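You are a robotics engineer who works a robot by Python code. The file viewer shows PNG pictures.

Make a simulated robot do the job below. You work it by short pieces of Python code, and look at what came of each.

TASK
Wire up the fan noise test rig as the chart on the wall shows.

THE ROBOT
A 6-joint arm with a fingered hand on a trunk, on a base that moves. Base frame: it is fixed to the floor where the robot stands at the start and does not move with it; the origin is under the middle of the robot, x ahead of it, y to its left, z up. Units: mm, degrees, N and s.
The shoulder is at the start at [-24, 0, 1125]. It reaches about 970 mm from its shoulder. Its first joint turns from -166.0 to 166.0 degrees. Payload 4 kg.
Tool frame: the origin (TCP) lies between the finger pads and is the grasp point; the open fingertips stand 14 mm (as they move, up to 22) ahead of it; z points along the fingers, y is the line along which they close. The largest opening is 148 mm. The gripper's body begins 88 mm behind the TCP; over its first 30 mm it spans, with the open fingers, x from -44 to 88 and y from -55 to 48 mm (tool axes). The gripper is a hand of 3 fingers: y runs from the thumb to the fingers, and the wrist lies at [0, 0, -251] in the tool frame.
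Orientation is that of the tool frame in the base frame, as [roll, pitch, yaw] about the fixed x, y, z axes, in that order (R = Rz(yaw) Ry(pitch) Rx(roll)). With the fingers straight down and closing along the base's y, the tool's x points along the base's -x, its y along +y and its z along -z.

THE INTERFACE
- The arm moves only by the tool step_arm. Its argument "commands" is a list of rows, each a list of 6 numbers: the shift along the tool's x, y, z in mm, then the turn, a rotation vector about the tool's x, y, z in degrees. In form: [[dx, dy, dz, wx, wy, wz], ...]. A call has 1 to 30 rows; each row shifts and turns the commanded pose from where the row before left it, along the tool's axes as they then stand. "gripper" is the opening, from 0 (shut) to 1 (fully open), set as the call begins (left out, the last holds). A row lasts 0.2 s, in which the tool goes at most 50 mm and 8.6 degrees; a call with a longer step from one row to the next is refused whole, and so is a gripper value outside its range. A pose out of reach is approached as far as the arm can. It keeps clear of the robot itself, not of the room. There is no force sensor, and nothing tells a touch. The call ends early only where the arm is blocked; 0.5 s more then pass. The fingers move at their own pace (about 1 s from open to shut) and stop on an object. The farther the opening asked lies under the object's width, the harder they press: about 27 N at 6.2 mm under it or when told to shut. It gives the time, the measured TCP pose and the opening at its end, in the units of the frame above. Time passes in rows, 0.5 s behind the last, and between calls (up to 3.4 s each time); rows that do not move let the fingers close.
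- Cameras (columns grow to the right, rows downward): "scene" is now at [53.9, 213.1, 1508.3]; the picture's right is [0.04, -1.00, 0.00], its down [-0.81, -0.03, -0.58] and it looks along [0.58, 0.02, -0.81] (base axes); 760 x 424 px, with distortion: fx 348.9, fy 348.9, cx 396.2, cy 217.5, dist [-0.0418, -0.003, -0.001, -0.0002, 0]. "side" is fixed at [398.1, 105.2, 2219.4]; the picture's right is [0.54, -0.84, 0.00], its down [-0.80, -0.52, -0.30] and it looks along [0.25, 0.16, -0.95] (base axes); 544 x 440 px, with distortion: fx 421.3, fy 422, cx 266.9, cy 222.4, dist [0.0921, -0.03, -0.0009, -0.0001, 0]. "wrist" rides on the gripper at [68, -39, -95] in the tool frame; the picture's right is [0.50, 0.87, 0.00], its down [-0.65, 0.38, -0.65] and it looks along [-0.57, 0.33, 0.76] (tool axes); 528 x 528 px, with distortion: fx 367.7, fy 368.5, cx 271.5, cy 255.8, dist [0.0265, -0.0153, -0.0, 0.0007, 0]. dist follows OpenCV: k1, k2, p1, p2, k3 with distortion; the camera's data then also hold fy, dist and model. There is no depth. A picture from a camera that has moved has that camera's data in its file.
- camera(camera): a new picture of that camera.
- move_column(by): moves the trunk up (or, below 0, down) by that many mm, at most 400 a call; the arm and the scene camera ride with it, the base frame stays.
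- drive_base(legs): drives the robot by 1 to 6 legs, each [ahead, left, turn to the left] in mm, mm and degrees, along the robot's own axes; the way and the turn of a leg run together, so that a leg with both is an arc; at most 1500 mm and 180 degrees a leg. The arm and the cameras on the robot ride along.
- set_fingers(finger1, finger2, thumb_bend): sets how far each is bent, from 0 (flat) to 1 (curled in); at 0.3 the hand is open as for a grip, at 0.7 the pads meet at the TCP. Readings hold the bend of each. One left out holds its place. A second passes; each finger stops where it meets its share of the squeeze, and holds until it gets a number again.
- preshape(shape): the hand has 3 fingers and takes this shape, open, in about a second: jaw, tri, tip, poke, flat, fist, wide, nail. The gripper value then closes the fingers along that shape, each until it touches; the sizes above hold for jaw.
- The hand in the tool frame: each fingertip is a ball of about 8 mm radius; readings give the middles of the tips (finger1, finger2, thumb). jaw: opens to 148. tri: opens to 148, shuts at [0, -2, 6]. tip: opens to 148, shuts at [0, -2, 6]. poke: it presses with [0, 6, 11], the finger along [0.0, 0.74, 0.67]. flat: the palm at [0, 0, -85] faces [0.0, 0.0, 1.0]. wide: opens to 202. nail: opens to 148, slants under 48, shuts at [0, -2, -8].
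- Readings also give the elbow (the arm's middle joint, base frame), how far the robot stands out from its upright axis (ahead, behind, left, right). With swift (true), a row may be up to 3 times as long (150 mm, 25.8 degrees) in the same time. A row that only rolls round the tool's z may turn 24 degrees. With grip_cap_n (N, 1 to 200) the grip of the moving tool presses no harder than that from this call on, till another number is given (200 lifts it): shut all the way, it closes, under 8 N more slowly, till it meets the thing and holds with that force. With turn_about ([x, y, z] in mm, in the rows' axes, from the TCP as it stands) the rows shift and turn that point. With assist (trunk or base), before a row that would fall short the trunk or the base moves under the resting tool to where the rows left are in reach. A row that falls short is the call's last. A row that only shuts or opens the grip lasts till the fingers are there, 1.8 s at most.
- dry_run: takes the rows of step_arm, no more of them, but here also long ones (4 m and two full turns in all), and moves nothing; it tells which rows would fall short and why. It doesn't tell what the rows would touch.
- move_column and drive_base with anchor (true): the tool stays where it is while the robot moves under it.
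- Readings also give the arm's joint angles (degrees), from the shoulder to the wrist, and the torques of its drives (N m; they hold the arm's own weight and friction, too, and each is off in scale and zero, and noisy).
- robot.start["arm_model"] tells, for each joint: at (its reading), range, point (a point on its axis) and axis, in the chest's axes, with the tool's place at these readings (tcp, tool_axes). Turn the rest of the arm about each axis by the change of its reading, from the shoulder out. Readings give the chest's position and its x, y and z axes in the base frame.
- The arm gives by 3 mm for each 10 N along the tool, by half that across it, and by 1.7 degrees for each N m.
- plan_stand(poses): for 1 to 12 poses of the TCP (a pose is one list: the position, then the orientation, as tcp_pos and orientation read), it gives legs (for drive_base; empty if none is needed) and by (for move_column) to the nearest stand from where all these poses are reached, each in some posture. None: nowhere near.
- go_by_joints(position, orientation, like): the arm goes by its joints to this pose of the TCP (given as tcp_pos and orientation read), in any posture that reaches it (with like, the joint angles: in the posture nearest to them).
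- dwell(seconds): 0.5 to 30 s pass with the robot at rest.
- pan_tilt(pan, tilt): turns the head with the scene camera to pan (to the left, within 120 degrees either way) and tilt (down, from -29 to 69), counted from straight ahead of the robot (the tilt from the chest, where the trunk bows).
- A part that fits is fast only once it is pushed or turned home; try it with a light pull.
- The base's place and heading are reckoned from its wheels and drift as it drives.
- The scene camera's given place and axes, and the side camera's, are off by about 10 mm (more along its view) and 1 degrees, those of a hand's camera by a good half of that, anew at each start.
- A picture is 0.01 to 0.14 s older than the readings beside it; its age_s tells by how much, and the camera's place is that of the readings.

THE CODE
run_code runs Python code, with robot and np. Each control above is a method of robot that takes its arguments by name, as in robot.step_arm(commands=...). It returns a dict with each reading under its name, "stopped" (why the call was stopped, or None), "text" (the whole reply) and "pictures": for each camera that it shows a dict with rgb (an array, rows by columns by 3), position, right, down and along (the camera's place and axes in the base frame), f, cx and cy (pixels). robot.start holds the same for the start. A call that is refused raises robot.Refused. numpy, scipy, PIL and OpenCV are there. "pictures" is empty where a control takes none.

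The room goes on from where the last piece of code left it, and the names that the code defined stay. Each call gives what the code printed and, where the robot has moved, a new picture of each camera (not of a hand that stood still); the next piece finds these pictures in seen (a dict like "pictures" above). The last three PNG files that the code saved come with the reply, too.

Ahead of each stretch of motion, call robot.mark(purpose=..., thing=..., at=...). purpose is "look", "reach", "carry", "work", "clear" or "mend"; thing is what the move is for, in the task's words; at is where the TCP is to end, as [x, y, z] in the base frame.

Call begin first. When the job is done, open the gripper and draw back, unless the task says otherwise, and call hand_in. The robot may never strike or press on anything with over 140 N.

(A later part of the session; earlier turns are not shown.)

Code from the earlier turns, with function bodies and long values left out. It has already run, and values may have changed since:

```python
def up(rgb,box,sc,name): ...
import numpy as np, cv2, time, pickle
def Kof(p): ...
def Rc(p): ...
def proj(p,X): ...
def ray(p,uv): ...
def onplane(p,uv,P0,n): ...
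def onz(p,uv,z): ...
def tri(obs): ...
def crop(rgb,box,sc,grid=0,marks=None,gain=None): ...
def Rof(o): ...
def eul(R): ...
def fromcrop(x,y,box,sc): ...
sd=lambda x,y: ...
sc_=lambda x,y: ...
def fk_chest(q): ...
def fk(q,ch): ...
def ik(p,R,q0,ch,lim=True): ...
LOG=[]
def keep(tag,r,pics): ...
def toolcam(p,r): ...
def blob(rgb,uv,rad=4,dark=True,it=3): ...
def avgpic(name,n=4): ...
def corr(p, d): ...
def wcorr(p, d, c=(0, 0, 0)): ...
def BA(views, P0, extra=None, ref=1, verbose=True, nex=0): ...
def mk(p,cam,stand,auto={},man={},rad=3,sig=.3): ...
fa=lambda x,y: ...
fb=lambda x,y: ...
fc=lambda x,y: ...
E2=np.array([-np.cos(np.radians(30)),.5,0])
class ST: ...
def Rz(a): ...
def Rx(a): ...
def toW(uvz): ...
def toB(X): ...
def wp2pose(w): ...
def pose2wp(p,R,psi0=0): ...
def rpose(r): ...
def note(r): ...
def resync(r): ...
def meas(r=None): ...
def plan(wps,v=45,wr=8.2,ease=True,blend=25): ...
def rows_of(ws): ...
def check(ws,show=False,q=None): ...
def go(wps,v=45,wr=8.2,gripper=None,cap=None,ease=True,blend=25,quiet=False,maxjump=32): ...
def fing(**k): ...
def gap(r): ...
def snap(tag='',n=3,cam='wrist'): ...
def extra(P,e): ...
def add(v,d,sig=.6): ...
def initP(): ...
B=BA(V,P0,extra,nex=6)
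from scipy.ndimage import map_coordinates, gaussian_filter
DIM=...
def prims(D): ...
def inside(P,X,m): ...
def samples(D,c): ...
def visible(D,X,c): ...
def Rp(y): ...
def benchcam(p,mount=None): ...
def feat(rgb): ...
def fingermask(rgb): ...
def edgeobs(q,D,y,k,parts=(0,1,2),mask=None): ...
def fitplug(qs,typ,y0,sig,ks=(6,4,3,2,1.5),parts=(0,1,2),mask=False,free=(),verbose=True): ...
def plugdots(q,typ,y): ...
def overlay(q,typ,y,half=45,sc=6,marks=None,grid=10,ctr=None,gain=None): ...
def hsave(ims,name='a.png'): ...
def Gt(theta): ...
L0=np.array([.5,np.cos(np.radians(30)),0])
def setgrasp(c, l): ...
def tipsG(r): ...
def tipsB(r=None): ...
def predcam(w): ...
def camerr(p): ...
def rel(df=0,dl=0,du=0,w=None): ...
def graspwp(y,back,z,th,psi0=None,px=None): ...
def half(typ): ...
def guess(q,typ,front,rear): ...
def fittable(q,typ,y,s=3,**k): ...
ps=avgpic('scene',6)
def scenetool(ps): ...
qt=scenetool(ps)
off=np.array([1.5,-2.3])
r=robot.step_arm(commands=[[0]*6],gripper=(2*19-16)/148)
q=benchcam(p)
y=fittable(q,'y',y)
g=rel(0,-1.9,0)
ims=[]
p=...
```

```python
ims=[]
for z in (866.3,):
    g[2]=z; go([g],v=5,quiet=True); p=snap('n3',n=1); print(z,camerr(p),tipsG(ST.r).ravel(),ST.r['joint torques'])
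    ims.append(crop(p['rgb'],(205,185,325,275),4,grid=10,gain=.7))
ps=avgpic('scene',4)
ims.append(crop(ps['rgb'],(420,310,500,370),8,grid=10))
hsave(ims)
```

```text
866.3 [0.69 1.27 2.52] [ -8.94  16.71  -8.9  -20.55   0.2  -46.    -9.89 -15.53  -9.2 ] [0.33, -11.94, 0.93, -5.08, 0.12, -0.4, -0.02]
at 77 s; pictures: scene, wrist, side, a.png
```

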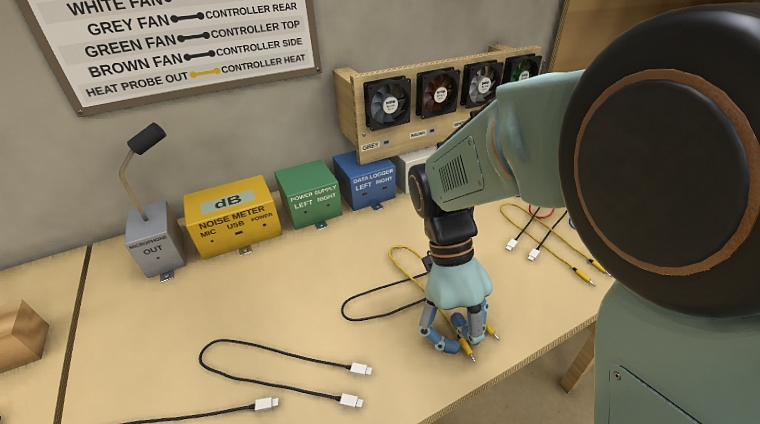

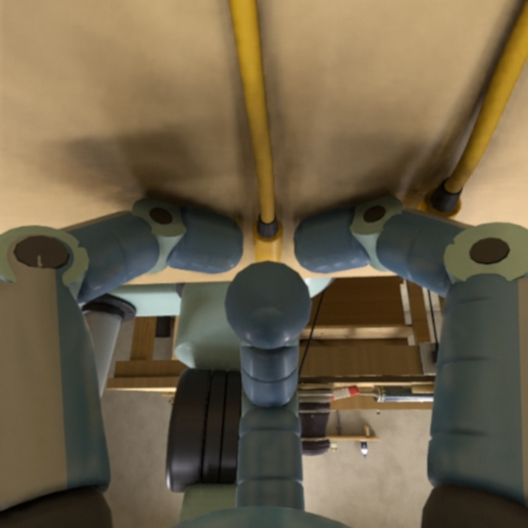

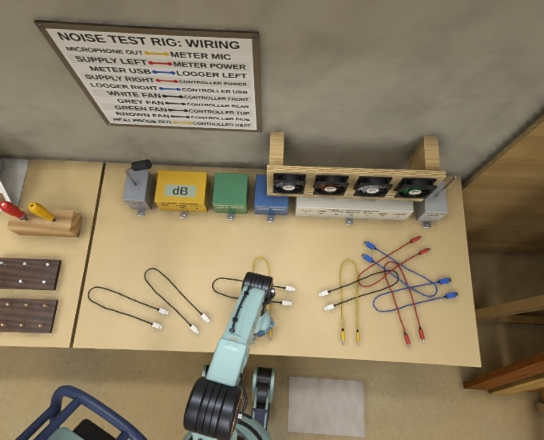

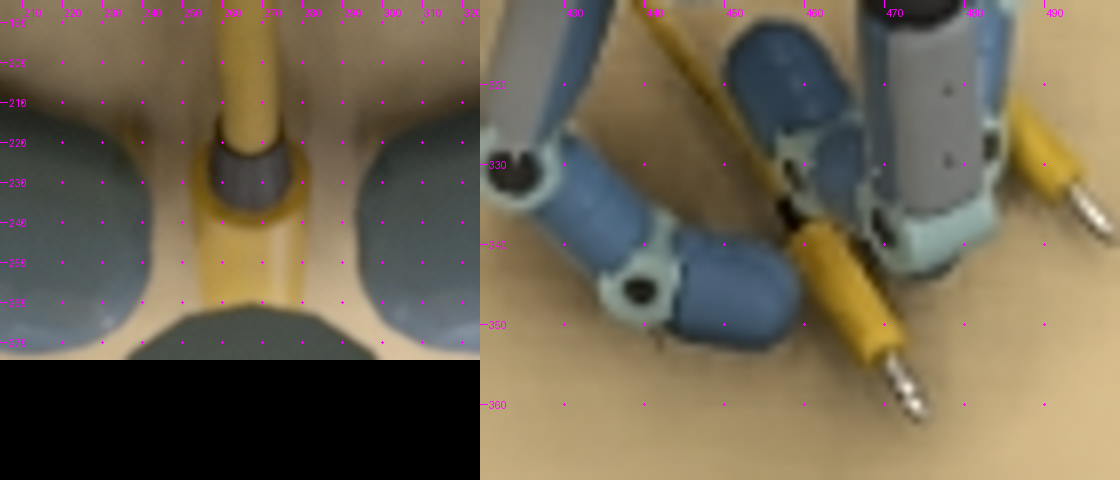

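```python
def tiny(n=1,**k):
    rows=[[0,0,0.05*(-1)**i,0,0,0] for i in range(n)]
    r=robot.step_arm(commands=rows,**k); note(r); print('t',r['time'],tipsG(r).ravel(),r['bend'],'w',r['width'],r['stopped'] or ''); return r
tiny(2,gripper=0,grip_cap_n=5)
p=snap('n4',n=1); print(camerr(p))
hsave([crop(p['rgb'],(185,185,345,305),4,grid=10,gain=.7)])
```

```text
t 77.8 [ -5.66  12.39  -6.1   -2.65   1.41 -14.3   -5.04  -9.33  -5.8 ] [0.72, 0.8, 0.63] w 0.8 
[1.55 0.17 2.32]
at 78 s; pictures: scene, wrist, side, a.png
```

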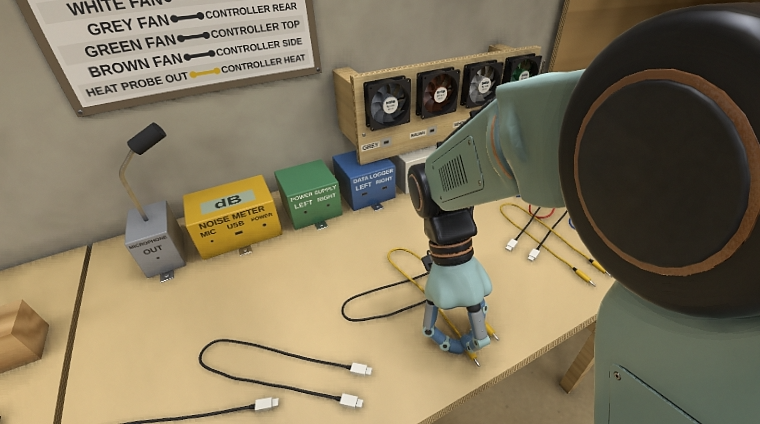

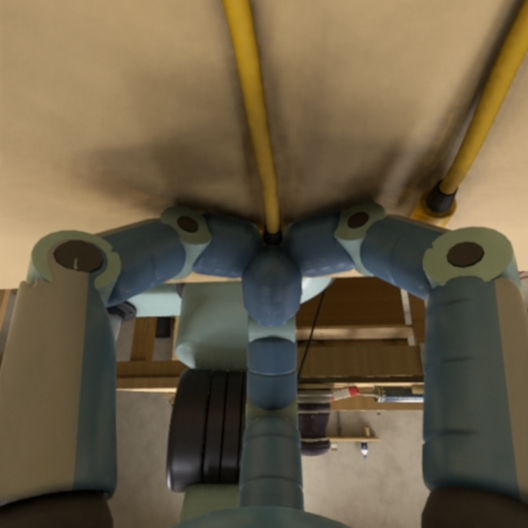

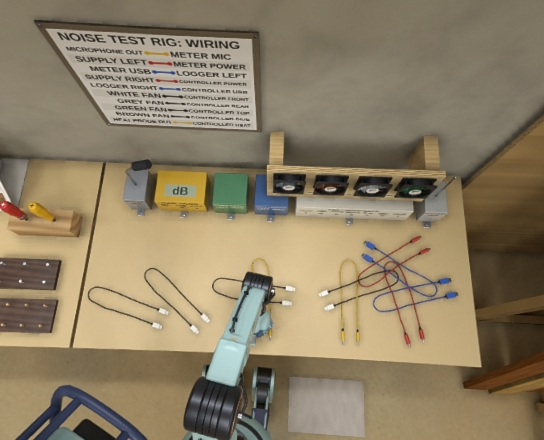

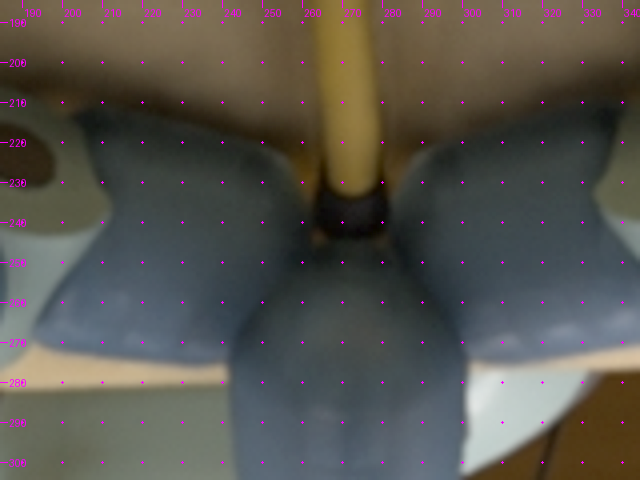

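```python
robot.mark(purpose="mend",thing="yellow cable's first plug",at=toW([452,-60,885]).tolist())
go([rel(0,0,6)],v=5,quiet=True,gripper=(2*21-16)/148)
setgrasp([0,0,-8],[0,1,0])
go([[455,-60,886,-186-30,0]],v=15); print(tipsG(ST.r).ravel(),ST.r['bend'])
p=snap('n5',n=2); print(camerr(p))
hsave([crop(p['rgb'],(165,135,375,345),4,grid=10,gain=.7)])
```

```text
t 80.8 7 rows; at [ 455.  -60.  886. -216.    0.    0.] err [ 0.62  0.69  0.1  -0.38 -0.09  0.05] q [15.2, -14.2, 0.0, 131.4, 4.1, 50.6, 137.7]
[-10.08  18.75  -8.5   20.11  -0.18  -8.2  -10.89 -18.66  -8.1 ] [0.68, 0.69, 0.56]
[ 1.28 -0.64  0.1 ]
at 81 s; pictures: scene, wrist, side, a.png
```

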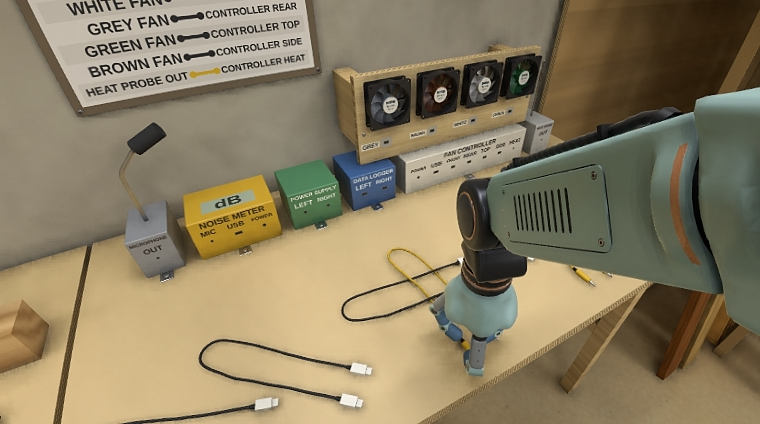

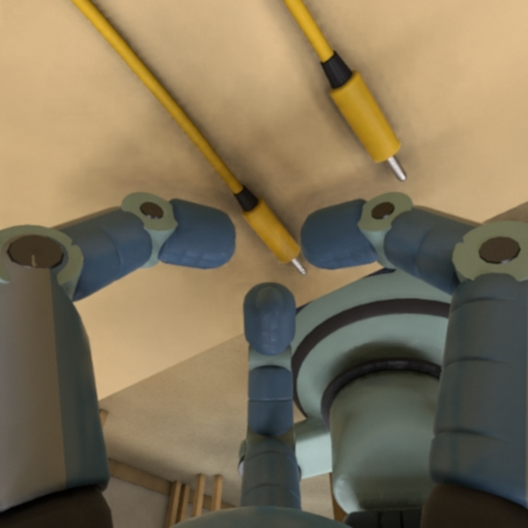

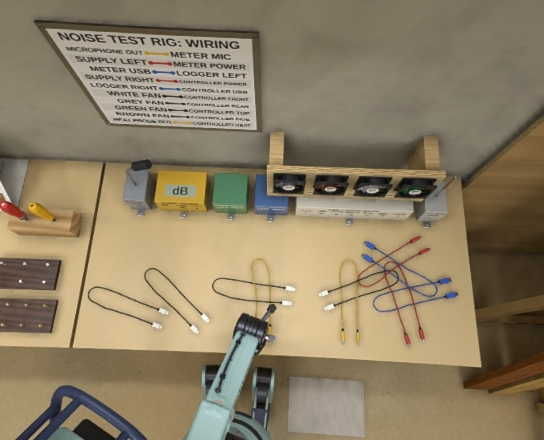

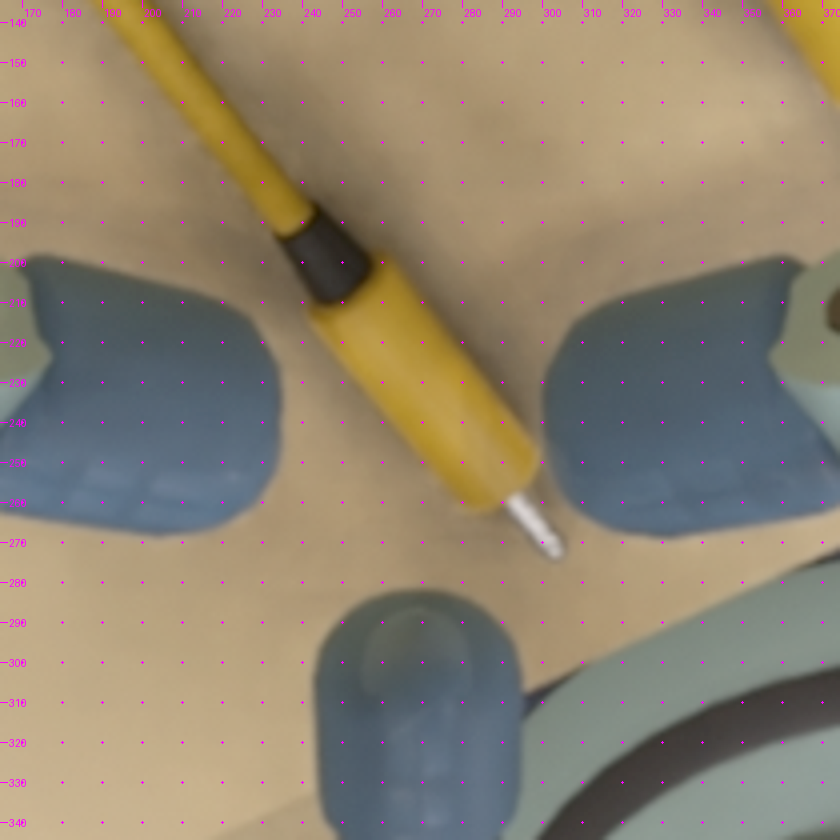

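```python
libf2=r'''
def fingermask(rgb):
    f=rgb.astype(float); sm=f.sum(2)+1; b=f[...,2]/sm; g=f[...,1]/sm; r_=f[...,0]/sm
    m=(g>r_+.004)&(b<.50)&(sm>70)
    m=cv2.morphologyEx(m.astype(np.uint8),cv2.MORPH_OPEN,np.ones((7,7),np.uint8))
    n,lab,st,_=cv2.connectedComponentsWithStats(m); m=np.isin(lab,[i for i in range(1,n) if st[i,4]>1500]).astype(np.uint8)
    return cv2.dilate(m,np.ones((3,3),np.uint8))>0
def edgescore(q,typ,y,mask=None,parts=(0,1,2)):
    D=DIM[typ];R=Rp(y);c=R.T@(q['position']-y[:3]);X,T,I=samples(D,c);ok=visible(D,X,c)&np.isin(I,parts);X=X[ok];T=T[ok]
    uv=proj(q,X@R.T+y[:3]);t=proj(q,(X+.1*T)@R.T+y[:3])-uv; tl=np.linalg.norm(t,axis=1); n=np.c_[-t[:,1],t[:,0]]/(tl[:,None]+1e-9)
    return uv,n,np.sqrt(tl/tl.max())
def shiftsearch(q,typ,y,rad=12,mask=None):
    if 'lab' not in q: q['lab']=feat(q['rgb'])
    uv,n,w=edgescore(q,typ,y); L=gaussian_filter(q['lab'],(.7,.7,0)); gy,gx=np.gradient(L,axis=(0,1))
    if mask is not None: gx=gx*~mask[...,None];gy=gy*~mask[...,None]
    d=np.mgrid[-rad:rad+1,-rad:rad+1].reshape(2,-1).T; P=np.round(uv[None]+d[:,None]).astype(int); H,W_=L.shape[:2]
    xx=np.clip(P[...,0],0,W_-1);yy=np.clip(P[...,1],0,H-1)
    g=np.linalg.norm(gx[yy,xx]*n[None,:,0,None]+gy[yy,xx]*n[None,:,1,None],axis=2); sc=(np.minimum(g,5)*w).sum(1)
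    return d[sc.argmax()],uv.mean(0)
def fittable(q,typ,y,s=3,rad=10,mask=True,**k):
    y=np.array(y,float);y[2]=ST.zt+half(typ);y[4:]=0
    if rad:
        d,c=shiftsearch(q,typ,y,rad,fingermask(q['rgb']) if mask else None); X=onz(q,[c,c+d],y[2]); y[:3]+=X[1]-X[0]
    return fitplug(q,typ,y,[s,s,.35,6,.4,.01 if DIM[typ]['kind']=='r' else 1],mask=mask,ks=(3,2.5,2,1.5),**k)
'''
open('libf2.py','w').write(libf2); exec(libf2)
q=benchcam(p); y=fittable(q,'y',guess(q,'y',(289,253),(251,205)))
im0=overlay(q,'y',y,60,4)
ctr=y[:3]-14.1*Rp(y)[:,0]; print(ctr)
setgrasp([-2.5,-4.3,-8],[0,1,0])   # middle between thumb and fingers: 5 mm toward the thumb
psi=y[3]-360+30
g=np.array([ctr[0]-1,ctr[1],878,psi,0,0]); print(ST.w,g)
robot.mark(purpose="reach",thing="yellow cable's first plug",at=toW(g[:3]).tolist())
go([g],v=15); p=snap('n6',n=2); q=benchcam(p); y=fittable(q,'y',y); print(camerr(p),tipsB())
hsave([im0,overlay(q,'y',y,(100,70),5,marks=proj(q,tipsB()),gain=.7)])
```

```text
fit y [442.8  -61.1  862.26 176.15  -0.08   0.  ] +- [0.27 0.21 0.34 0.47 0.42 0.01] n [110] med 0.41 
[456.87 -62.04 862.28]
[ 459.55  -57.99  886.   -216.      0.      0.  ] [ 455.87  -62.04  878.   -153.85    0.      0.  ]
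t 83.0 10 rows; at [ 455.87  -62.04  878.   -153.85    0.      0.  ] err [ 1.53 -0.25  1.69 -0.03 -0.04  0.14] q [16.7, -13.0, 0.0, 131.8, 4.8, 49.1, 73.4]
fit y [442.42 -58.76 862.26 176.12  -0.08  -0.  ] +- [0.31 0.19 0.33 0.41 0.4  0.01] n [95] med 0.38 
[ 0.68 -0.59  0.  ] [[472.82 -79.4  878.5 ]
 [437.39 -75.71 878.2 ]
 [457.07 -45.46 878.1 ]]
at 83 s; pictures: scene, wrist, side, a.png
```

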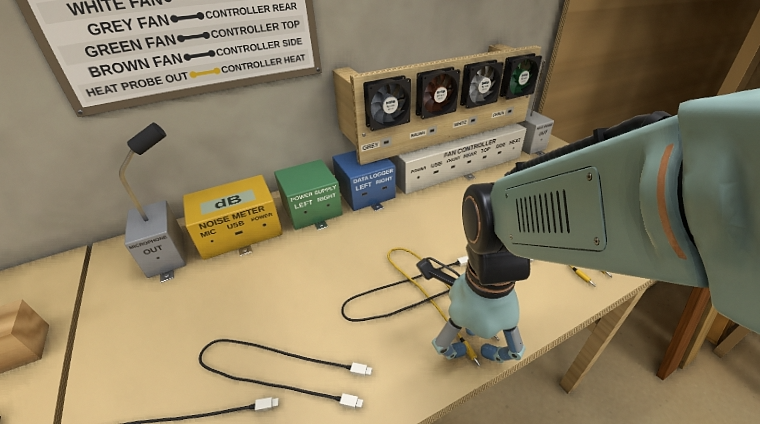

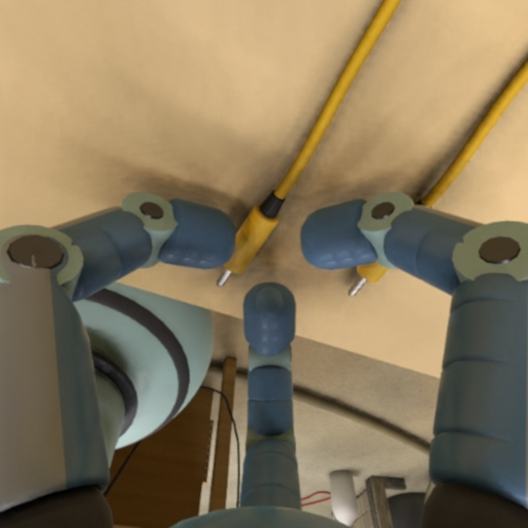

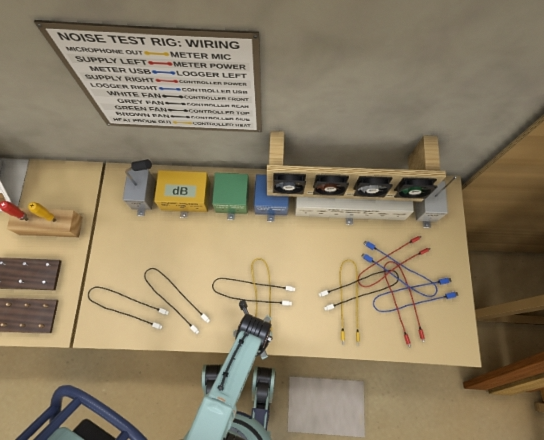

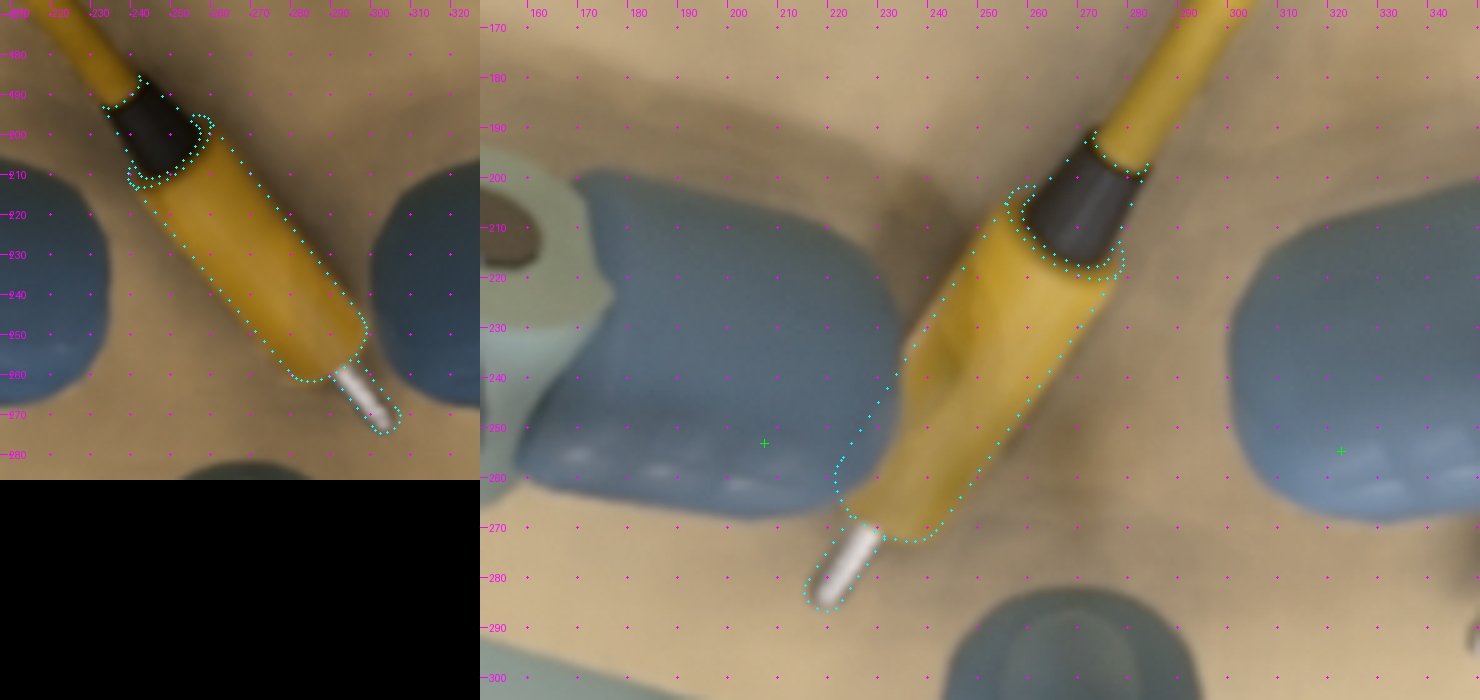

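```python
g=ST.w.copy(); g[:2]+=[-1.5,0.4]; ims=[]
for z in (871,868):
    g[2]=z; go([g],v=5,quiet=True); p=snap('n7',n=1); print(z,camerr(p),tipsG(ST.r).ravel(),ST.r['joint torques'])
    ims.append(crop(p['rgb'],(205,195,325,315),4,grid=10,gain=.7))
    if camerr(p)[2]>2: break
r=robot.step_arm(commands=[[0]*6],gripper=0,grip_cap_n=5); note(r); print(r['time'],tipsG(r).ravel(),r['width'])
p=snap('n8',n=1); print(camerr(p)); ims.append(crop(p['rgb'],(205,195,325,315),4,grid=10,gain=.7))
hsave(ims)
```

```text
871 [ 1.76  0.07 -0.3 ] [-10.08  18.75  -8.5   20.11  -0.18  -8.2  -10.89 -18.66  -8.1 ] [0.13, -8.26, 1.01, -6.35, 0.2, -0.3, 0.0]
868 [ 1.19  0.29 -0.6 ] [-10.08  18.75  -8.5   20.11  -0.18  -8.2  -10.89 -18.66  -8.1 ] [0.32, -7.83, 0.7, -6.08, 0.19, -0.25, -0.07]
85.6 [ -7.19  13.15  -7.5    8.92   0.85  -6.8   -8.22 -15.23  -8.4 ] 11.7
[ 0.97  0.31 -0.5 ]
at 86 s; pictures: scene, wrist, side, a.png
```

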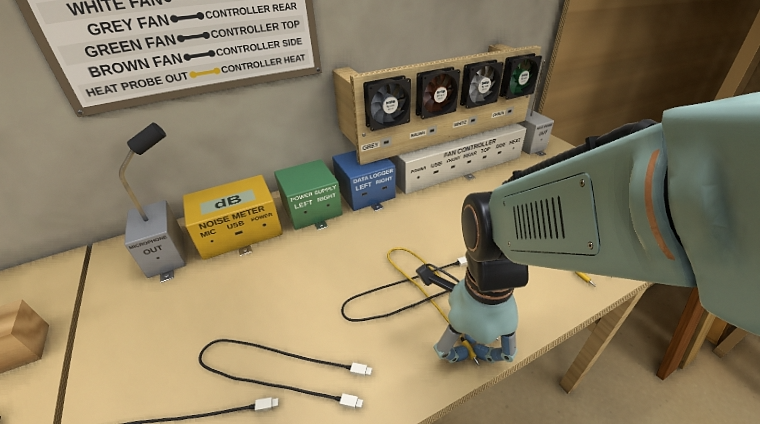

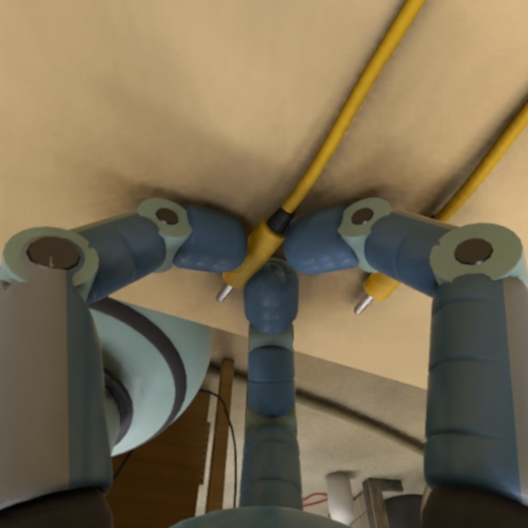

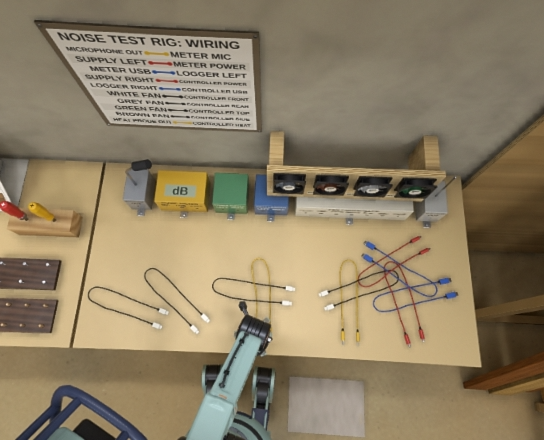

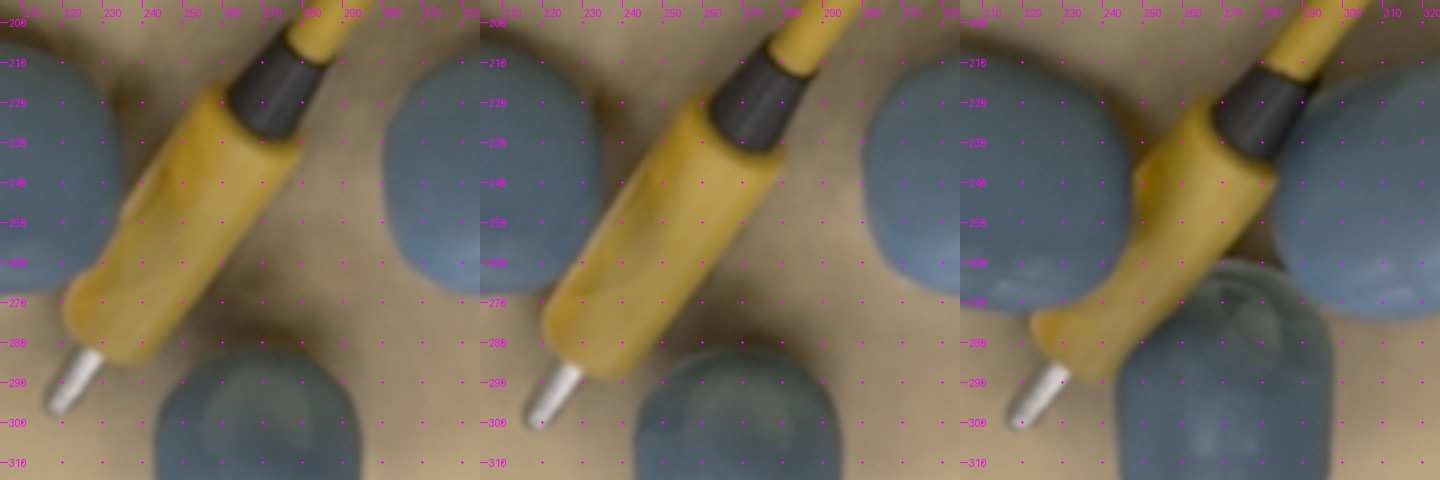

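```python
robot.mark(purpose="carry",thing="yellow cable's first plug",at=toW(rel(0,0,16)[:3]).tolist())
go([rel(0,0,16)],v=8); print(tipsG(ST.r).ravel(),ST.r['width'])
p=snap('n9',n=1); ps=avgpic('scene',4)
hsave([crop(p['rgb'],(205,195,325,315),5,grid=10,gain=.7),crop(ps['rgb'],(430,315,520,380),9,grid=10)])
```

```text
t 87.1 4 rows; at [ 454.37  -61.64  884.   -153.85    0.      0.  ] err [ 1.08 -0.19  0.29 -0.13 -0.12  0.19] q [16.6, -13.8, 0.0, 131.5, 4.7, 50.1, 73.6]
[ -5.83  11.1  -10.4    5.96   2.33  -9.3   -7.54 -13.66  -7.9 ] 10.5
at 87 s; pictures: scene, wrist, side, a.png
```

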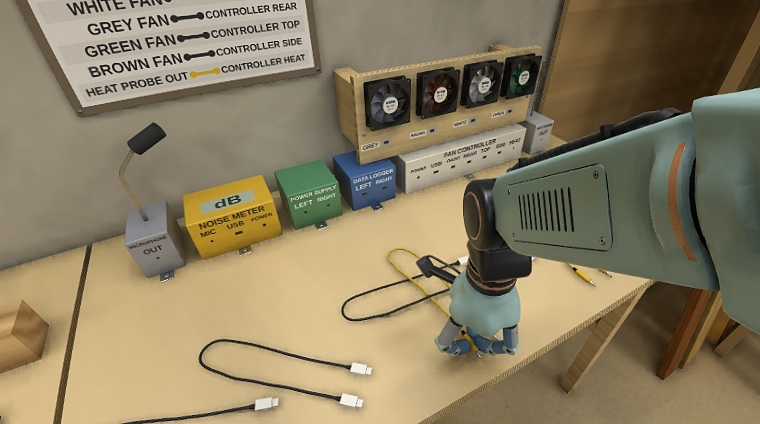

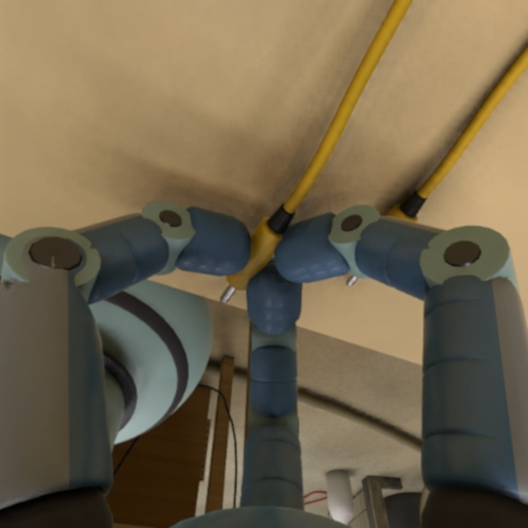

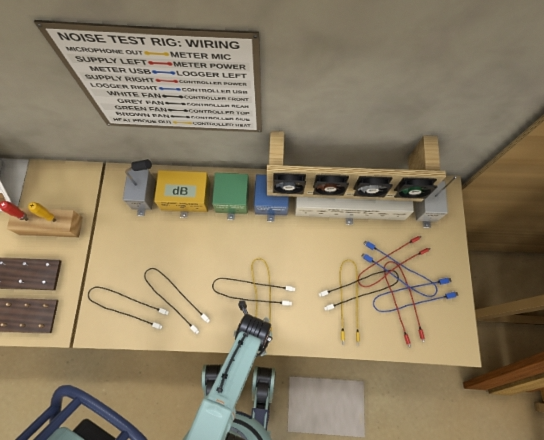

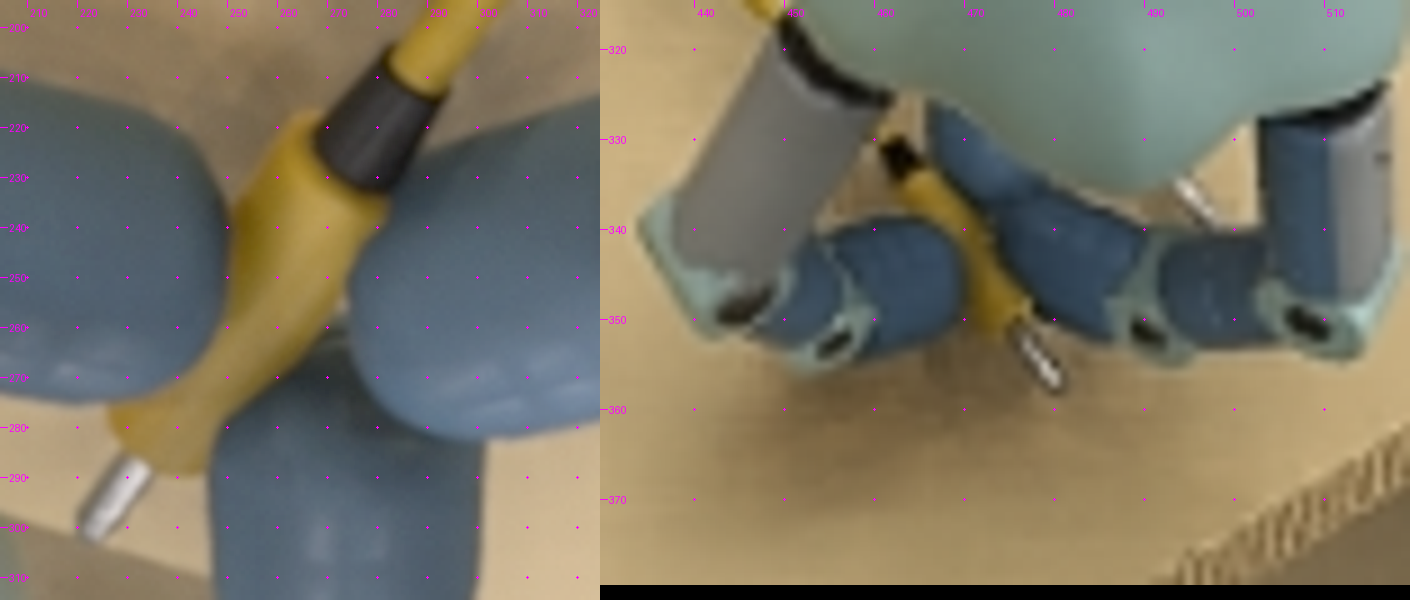

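```python
robot.mark(purpose="carry",thing="yellow cable's first plug",at=toW([735,335,870]).tolist())
go([[470,-55,925,-146,0],[610,130,950,-55,0],[735,335,895,30,0]],v=40); print(tipsG(ST.r).ravel(),ST.r['width'])
p=snap('carry1',n=2)
hsave([crop(p['rgb'],(205,195,325,315),5,grid=10,gain=.7)])
```

```text
t 92.6 25 rows; at [735. 335. 895.  30.   0.   0.] err [ 0.32  1.04 -1.53 -0.18 -0.11  0.41] q [-32.5, 42.4, 0.0, 43.3, -6.5, 83.8, -58.4]
[ -5.83  11.1  -10.4    5.96   2.33  -9.3   -7.95 -12.96  -8.4 ] 10.3
at 93 s; pictures: scene, wrist, side, a.png
```

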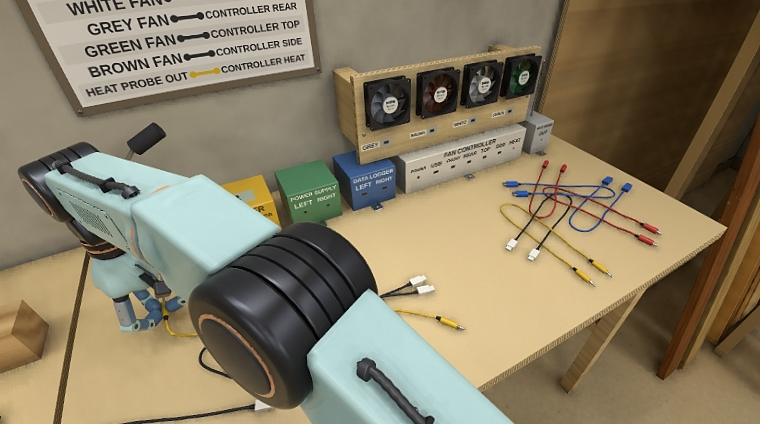

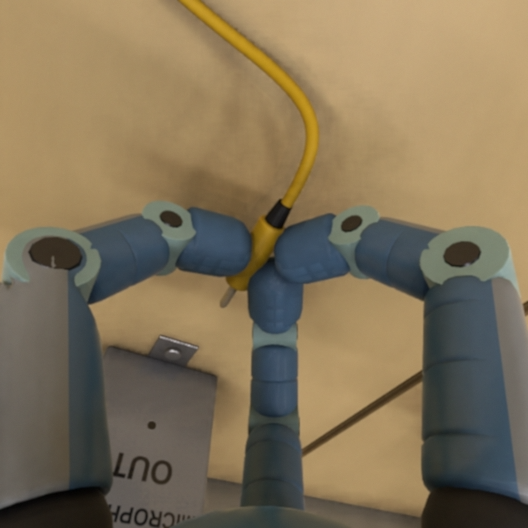

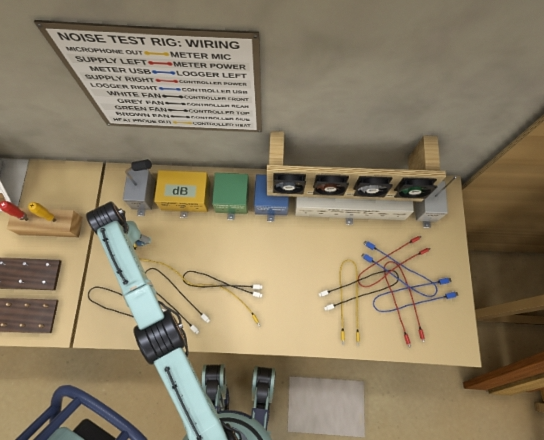

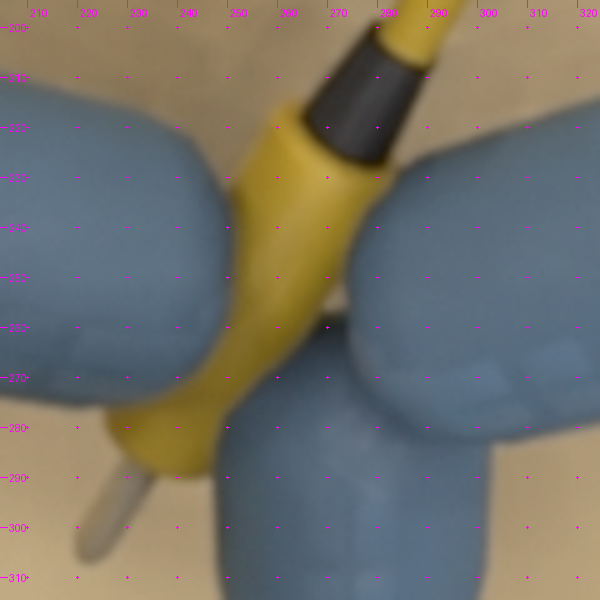

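```python
def byTag(t): return [L for L in LOG if L['tag']==t][-1]
ims=[]
for t,y0 in (('n9',[441,-60,878,176,0,0]),('carry1',[750,333,891,0,12,0])):
    L=byTag(t); q=benchcam(L['pics']['wrist']); y0=np.array(y0,float)
    X=onz(q,[(236,279)],y0[2])[0]; y0[:3]=X
    yy=fitplug(q,'y',y0,[4,4,6,8,15,.01],mask=True,ks=(5,4,3,2,1.5)); ims.append(overlay(q,'y',yy,60,5,gain=.7)); print(L['w'])
hsave(ims)
crop(avgpic('side',4)['rgb'],(80,200,300,350),5).save('b.png')
```

```text
fit y [446.48 -59.71 881.98 176.73  -3.42   0.  ] +- [1.44 0.46 1.44 0.58 1.34 0.01] n [68] med 0.30 
[ 454.37  -61.64  884.   -153.85    0.      0.  ]
fit y [747.86 334.26 889.76   0.96   5.42  -0.  ] +- [1.26 0.5  1.24 0.62 1.71 0.01] n [86] med 0.28 
[735. 335. 895.  30.   0.   0.]
at 96 s; pictures: a.png, b.png
```

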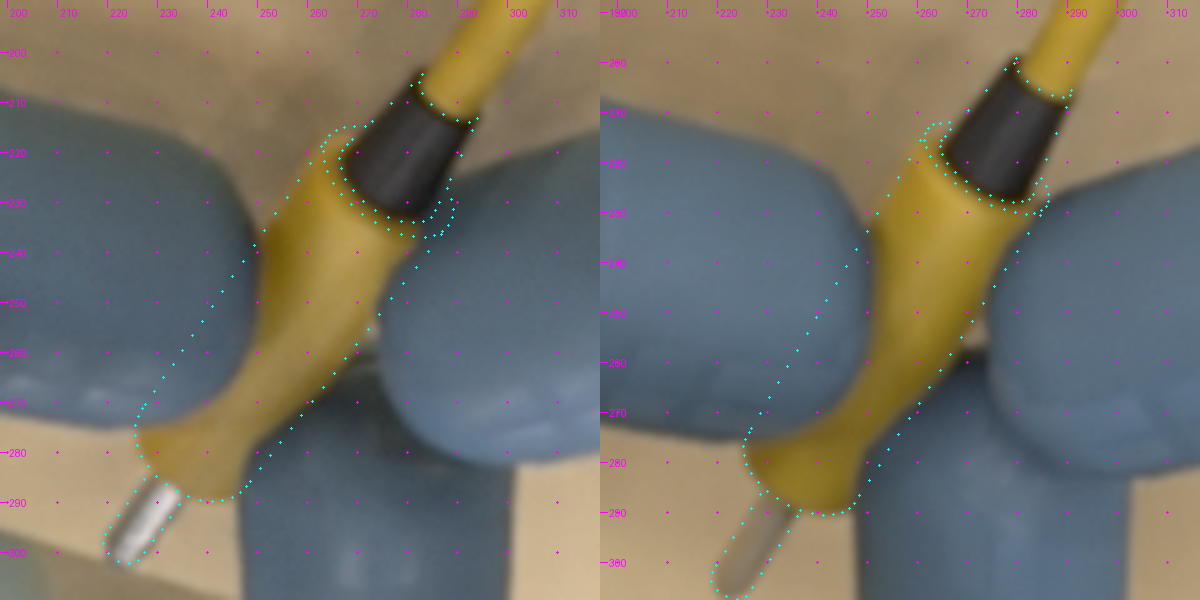

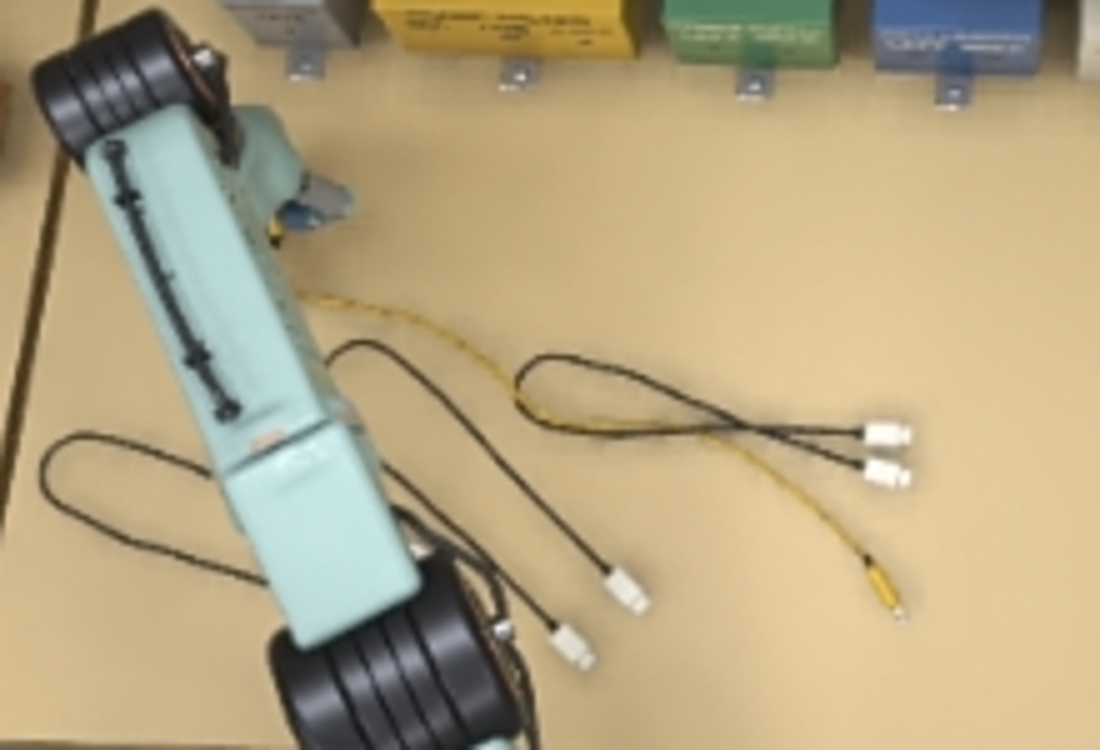

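```python
go([[735,335,868,30,0]],v=15,quiet=True); p=snap('down',n=1); print(camerr(p))
robot.mark(purpose="clear",thing="yellow cable's first plug",at=toW([730,335,890]).tolist())
r=robot.step_arm(commands=[[0]*6],gripper=(2*19-16)/148,grip_cap_n=200); note(r)
setgrasp([-7,0,-8],[0,1,0])
go([rel(0,0,12),[728,335,892,0,33]],v=15)
fing(finger2=1.0)
p=snap('regrip',n=2); q=benchcam(p)
y=fittable(q,'y',[749,334,862,0,0,0],rad=16)
hsave([overlay(q,'y',y,(100,70),5,gain=.7)])
```

```text
[0.9 0.2 0.1]
t 100.6 8 rows; at [728. 335. 892.   0.  33.   0.] err [ 1.67  0.87  1.88 -0.04  0.07  0.18] q [-39.1, 22.9, 0.0, 86.6, -43.1, 40.4, 4.2]
bend [0.7, 0.95, 0.57] tips [ -9.12  16.81  -8.4  -14.61   0.7  -38.5   -9.81 -16.39  -8.6 ] gap 17.2 
fit y [750.1  334.62 862.29  -0.57  -0.09  -0.  ] +- [0.79 0.14 0.34 0.34 0.36 0.01] n [102] med 0.22
at 102 s; pictures: scene, wrist, side, a.png
```

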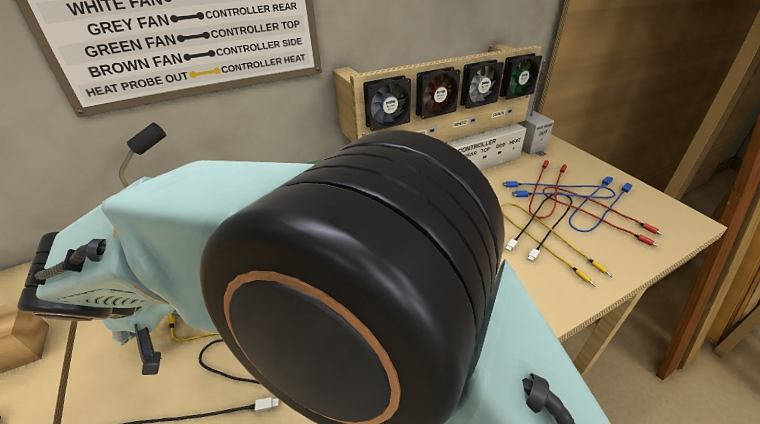

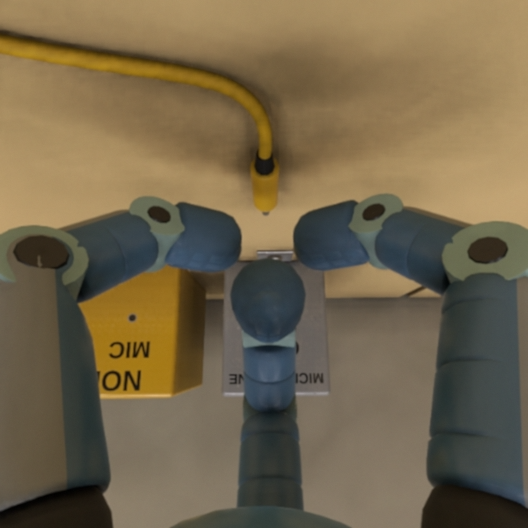

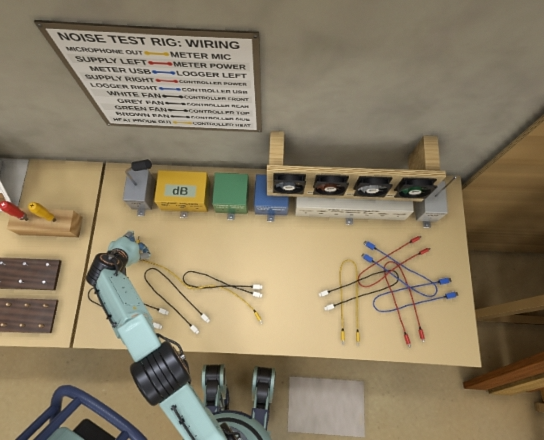

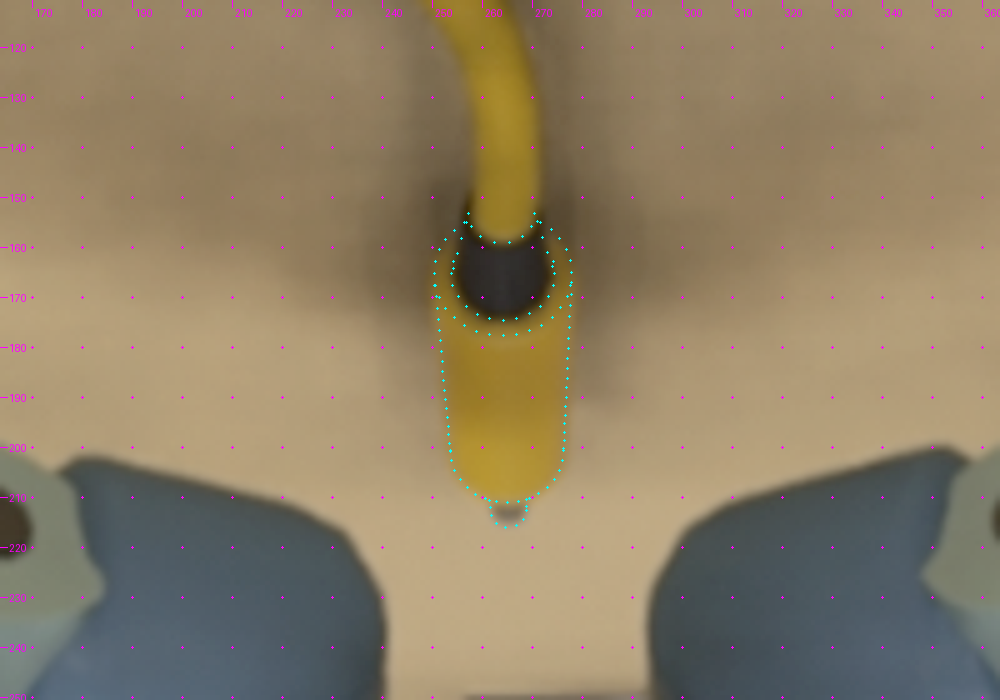

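```python
g=graspwp(y,17.5,869,33,px=267); print(g)
robot.mark(purpose="reach",thing="yellow cable's first plug",at=toW(g[:3]).tolist())
go([g],v=10,cap=5); p=snap('t1',n=1); print(camerr(p),tipsG(ST.r).ravel(),ST.r['joint torques'])
ims=[crop(p['rgb'],(205,185,325,275),4,grid=10,gain=.7)]
fing(finger1=0.8,thumb_bend=0.75)
p=snap('t2',n=1); ims.append(crop(p['rgb'],(205,185,325,275),4,grid=10,gain=.7)); print(camerr(p))
r=robot.dwell(seconds=0.8); note(r); print(tipsG(r).ravel(),r['bend'])
p=snap('t3',n=1); ims.append(crop(p['rgb'],(205,185,325,275),4,grid=10,gain=.7)); print(camerr(p))
hsave(ims)
```

```text
[732.6  334.74 869.    -0.57  33.     0.  ]
t 103.0 4 rows; at [732.6  334.74 869.    -0.57  33.     0.  ] err [ 1.33  0.56  1.71 -0.01 -0.06  0.16] q [-38.4, 25.0, 0.0, 87.0, -44.9, 38.4, 6.6]
[ 3.   -0.54  1.52] [ -8.71  16.11  -7.7  -20.73   0.3  -45.7   -9.81 -16.39  -8.6 ] [-1.98, -19.16, 0.69, -6.27, 0.06, -0.37, -0.09]
bend [0.71, 1.0, 0.59] tips [ -7.49  14.02  -7.3  -20.73   0.3  -45.7   -8.86 -13.94  -7.  ] gap 12.0 
[ 2.58 -0.64  1.82]
[ -7.49  14.02  -7.3  -20.73   0.3  -45.7   -8.86 -13.94  -7.  ] [0.71, 1.0, 0.59]
[ 2.58 -0.64  1.82]
at 105 s; pictures: scene, wrist, side, a.png
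```

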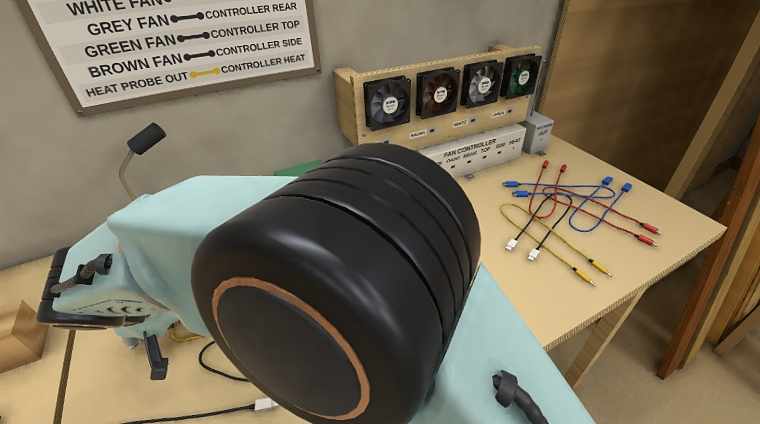

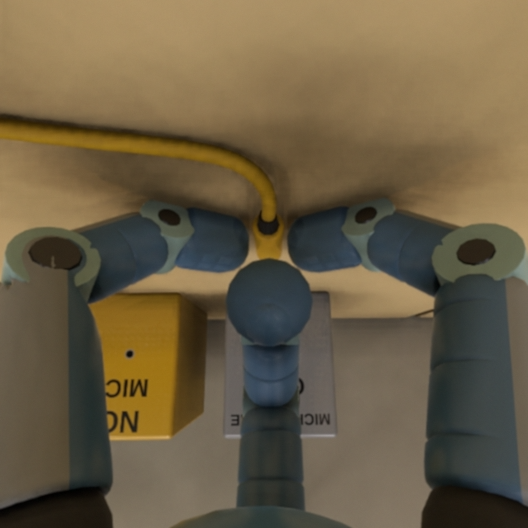

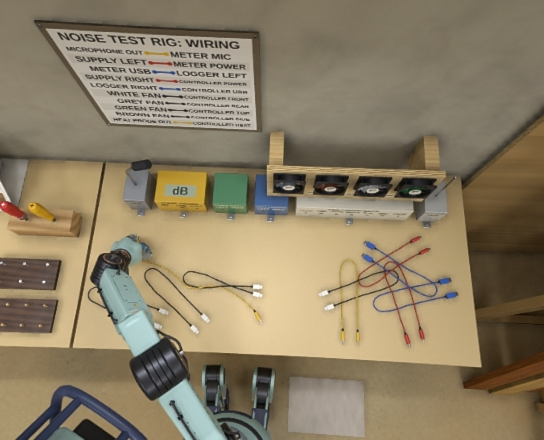

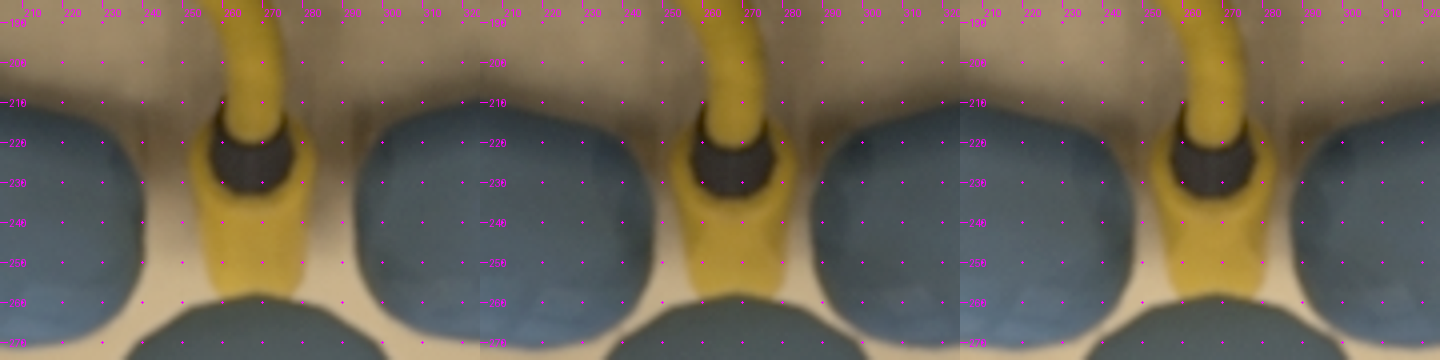

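```python
go([rel(0,0,1.0)],v=5); p=snap('t4',n=1); print(camerr(p))
ims=[crop(p['rgb'],(205,185,325,275),4,grid=10,gain=.7)]
fing(finger1=0.8,thumb_bend=0.75)
p=snap('t5',n=1); ims.append(crop(p['rgb'],(205,185,325,275),4,grid=10,gain=.7)); print(camerr(p))
r=robot.dwell(seconds=0.8); note(r); print(tipsG(r).ravel(),r['bend'])
p=snap('t6',n=1); ims.append(crop(p['rgb'],(205,185,325,275),4,grid=10,gain=.7)); print(camerr(p))
hsave(ims)
```

```text
t 105.1 1 rows; at [732.6  334.74 870.    -0.57  33.     0.  ] err [ 0.93  0.44  1.13  0.09 -0.16  0.02] q [-38.4, 25.0, 0.0, 87.0, -44.8, 38.5, 6.5]
[ 2.45 -0.68  1.02]
bend [0.72, 1.0, 0.62] tips [ -5.82  10.52  -6.1  -20.73   0.3  -45.7   -6.99 -11.9   -5.  ] gap 6.5 
[2.86 0.01 0.92]
[ -5.99   9.23  -6.1  -20.73   0.3  -45.7   -6.99 -11.9   -5.  ] [0.72, 1.0, 0.62]
[2.91 0.1  1.02]
at 107 s; pictures: scene, wrist, side, a.png
```

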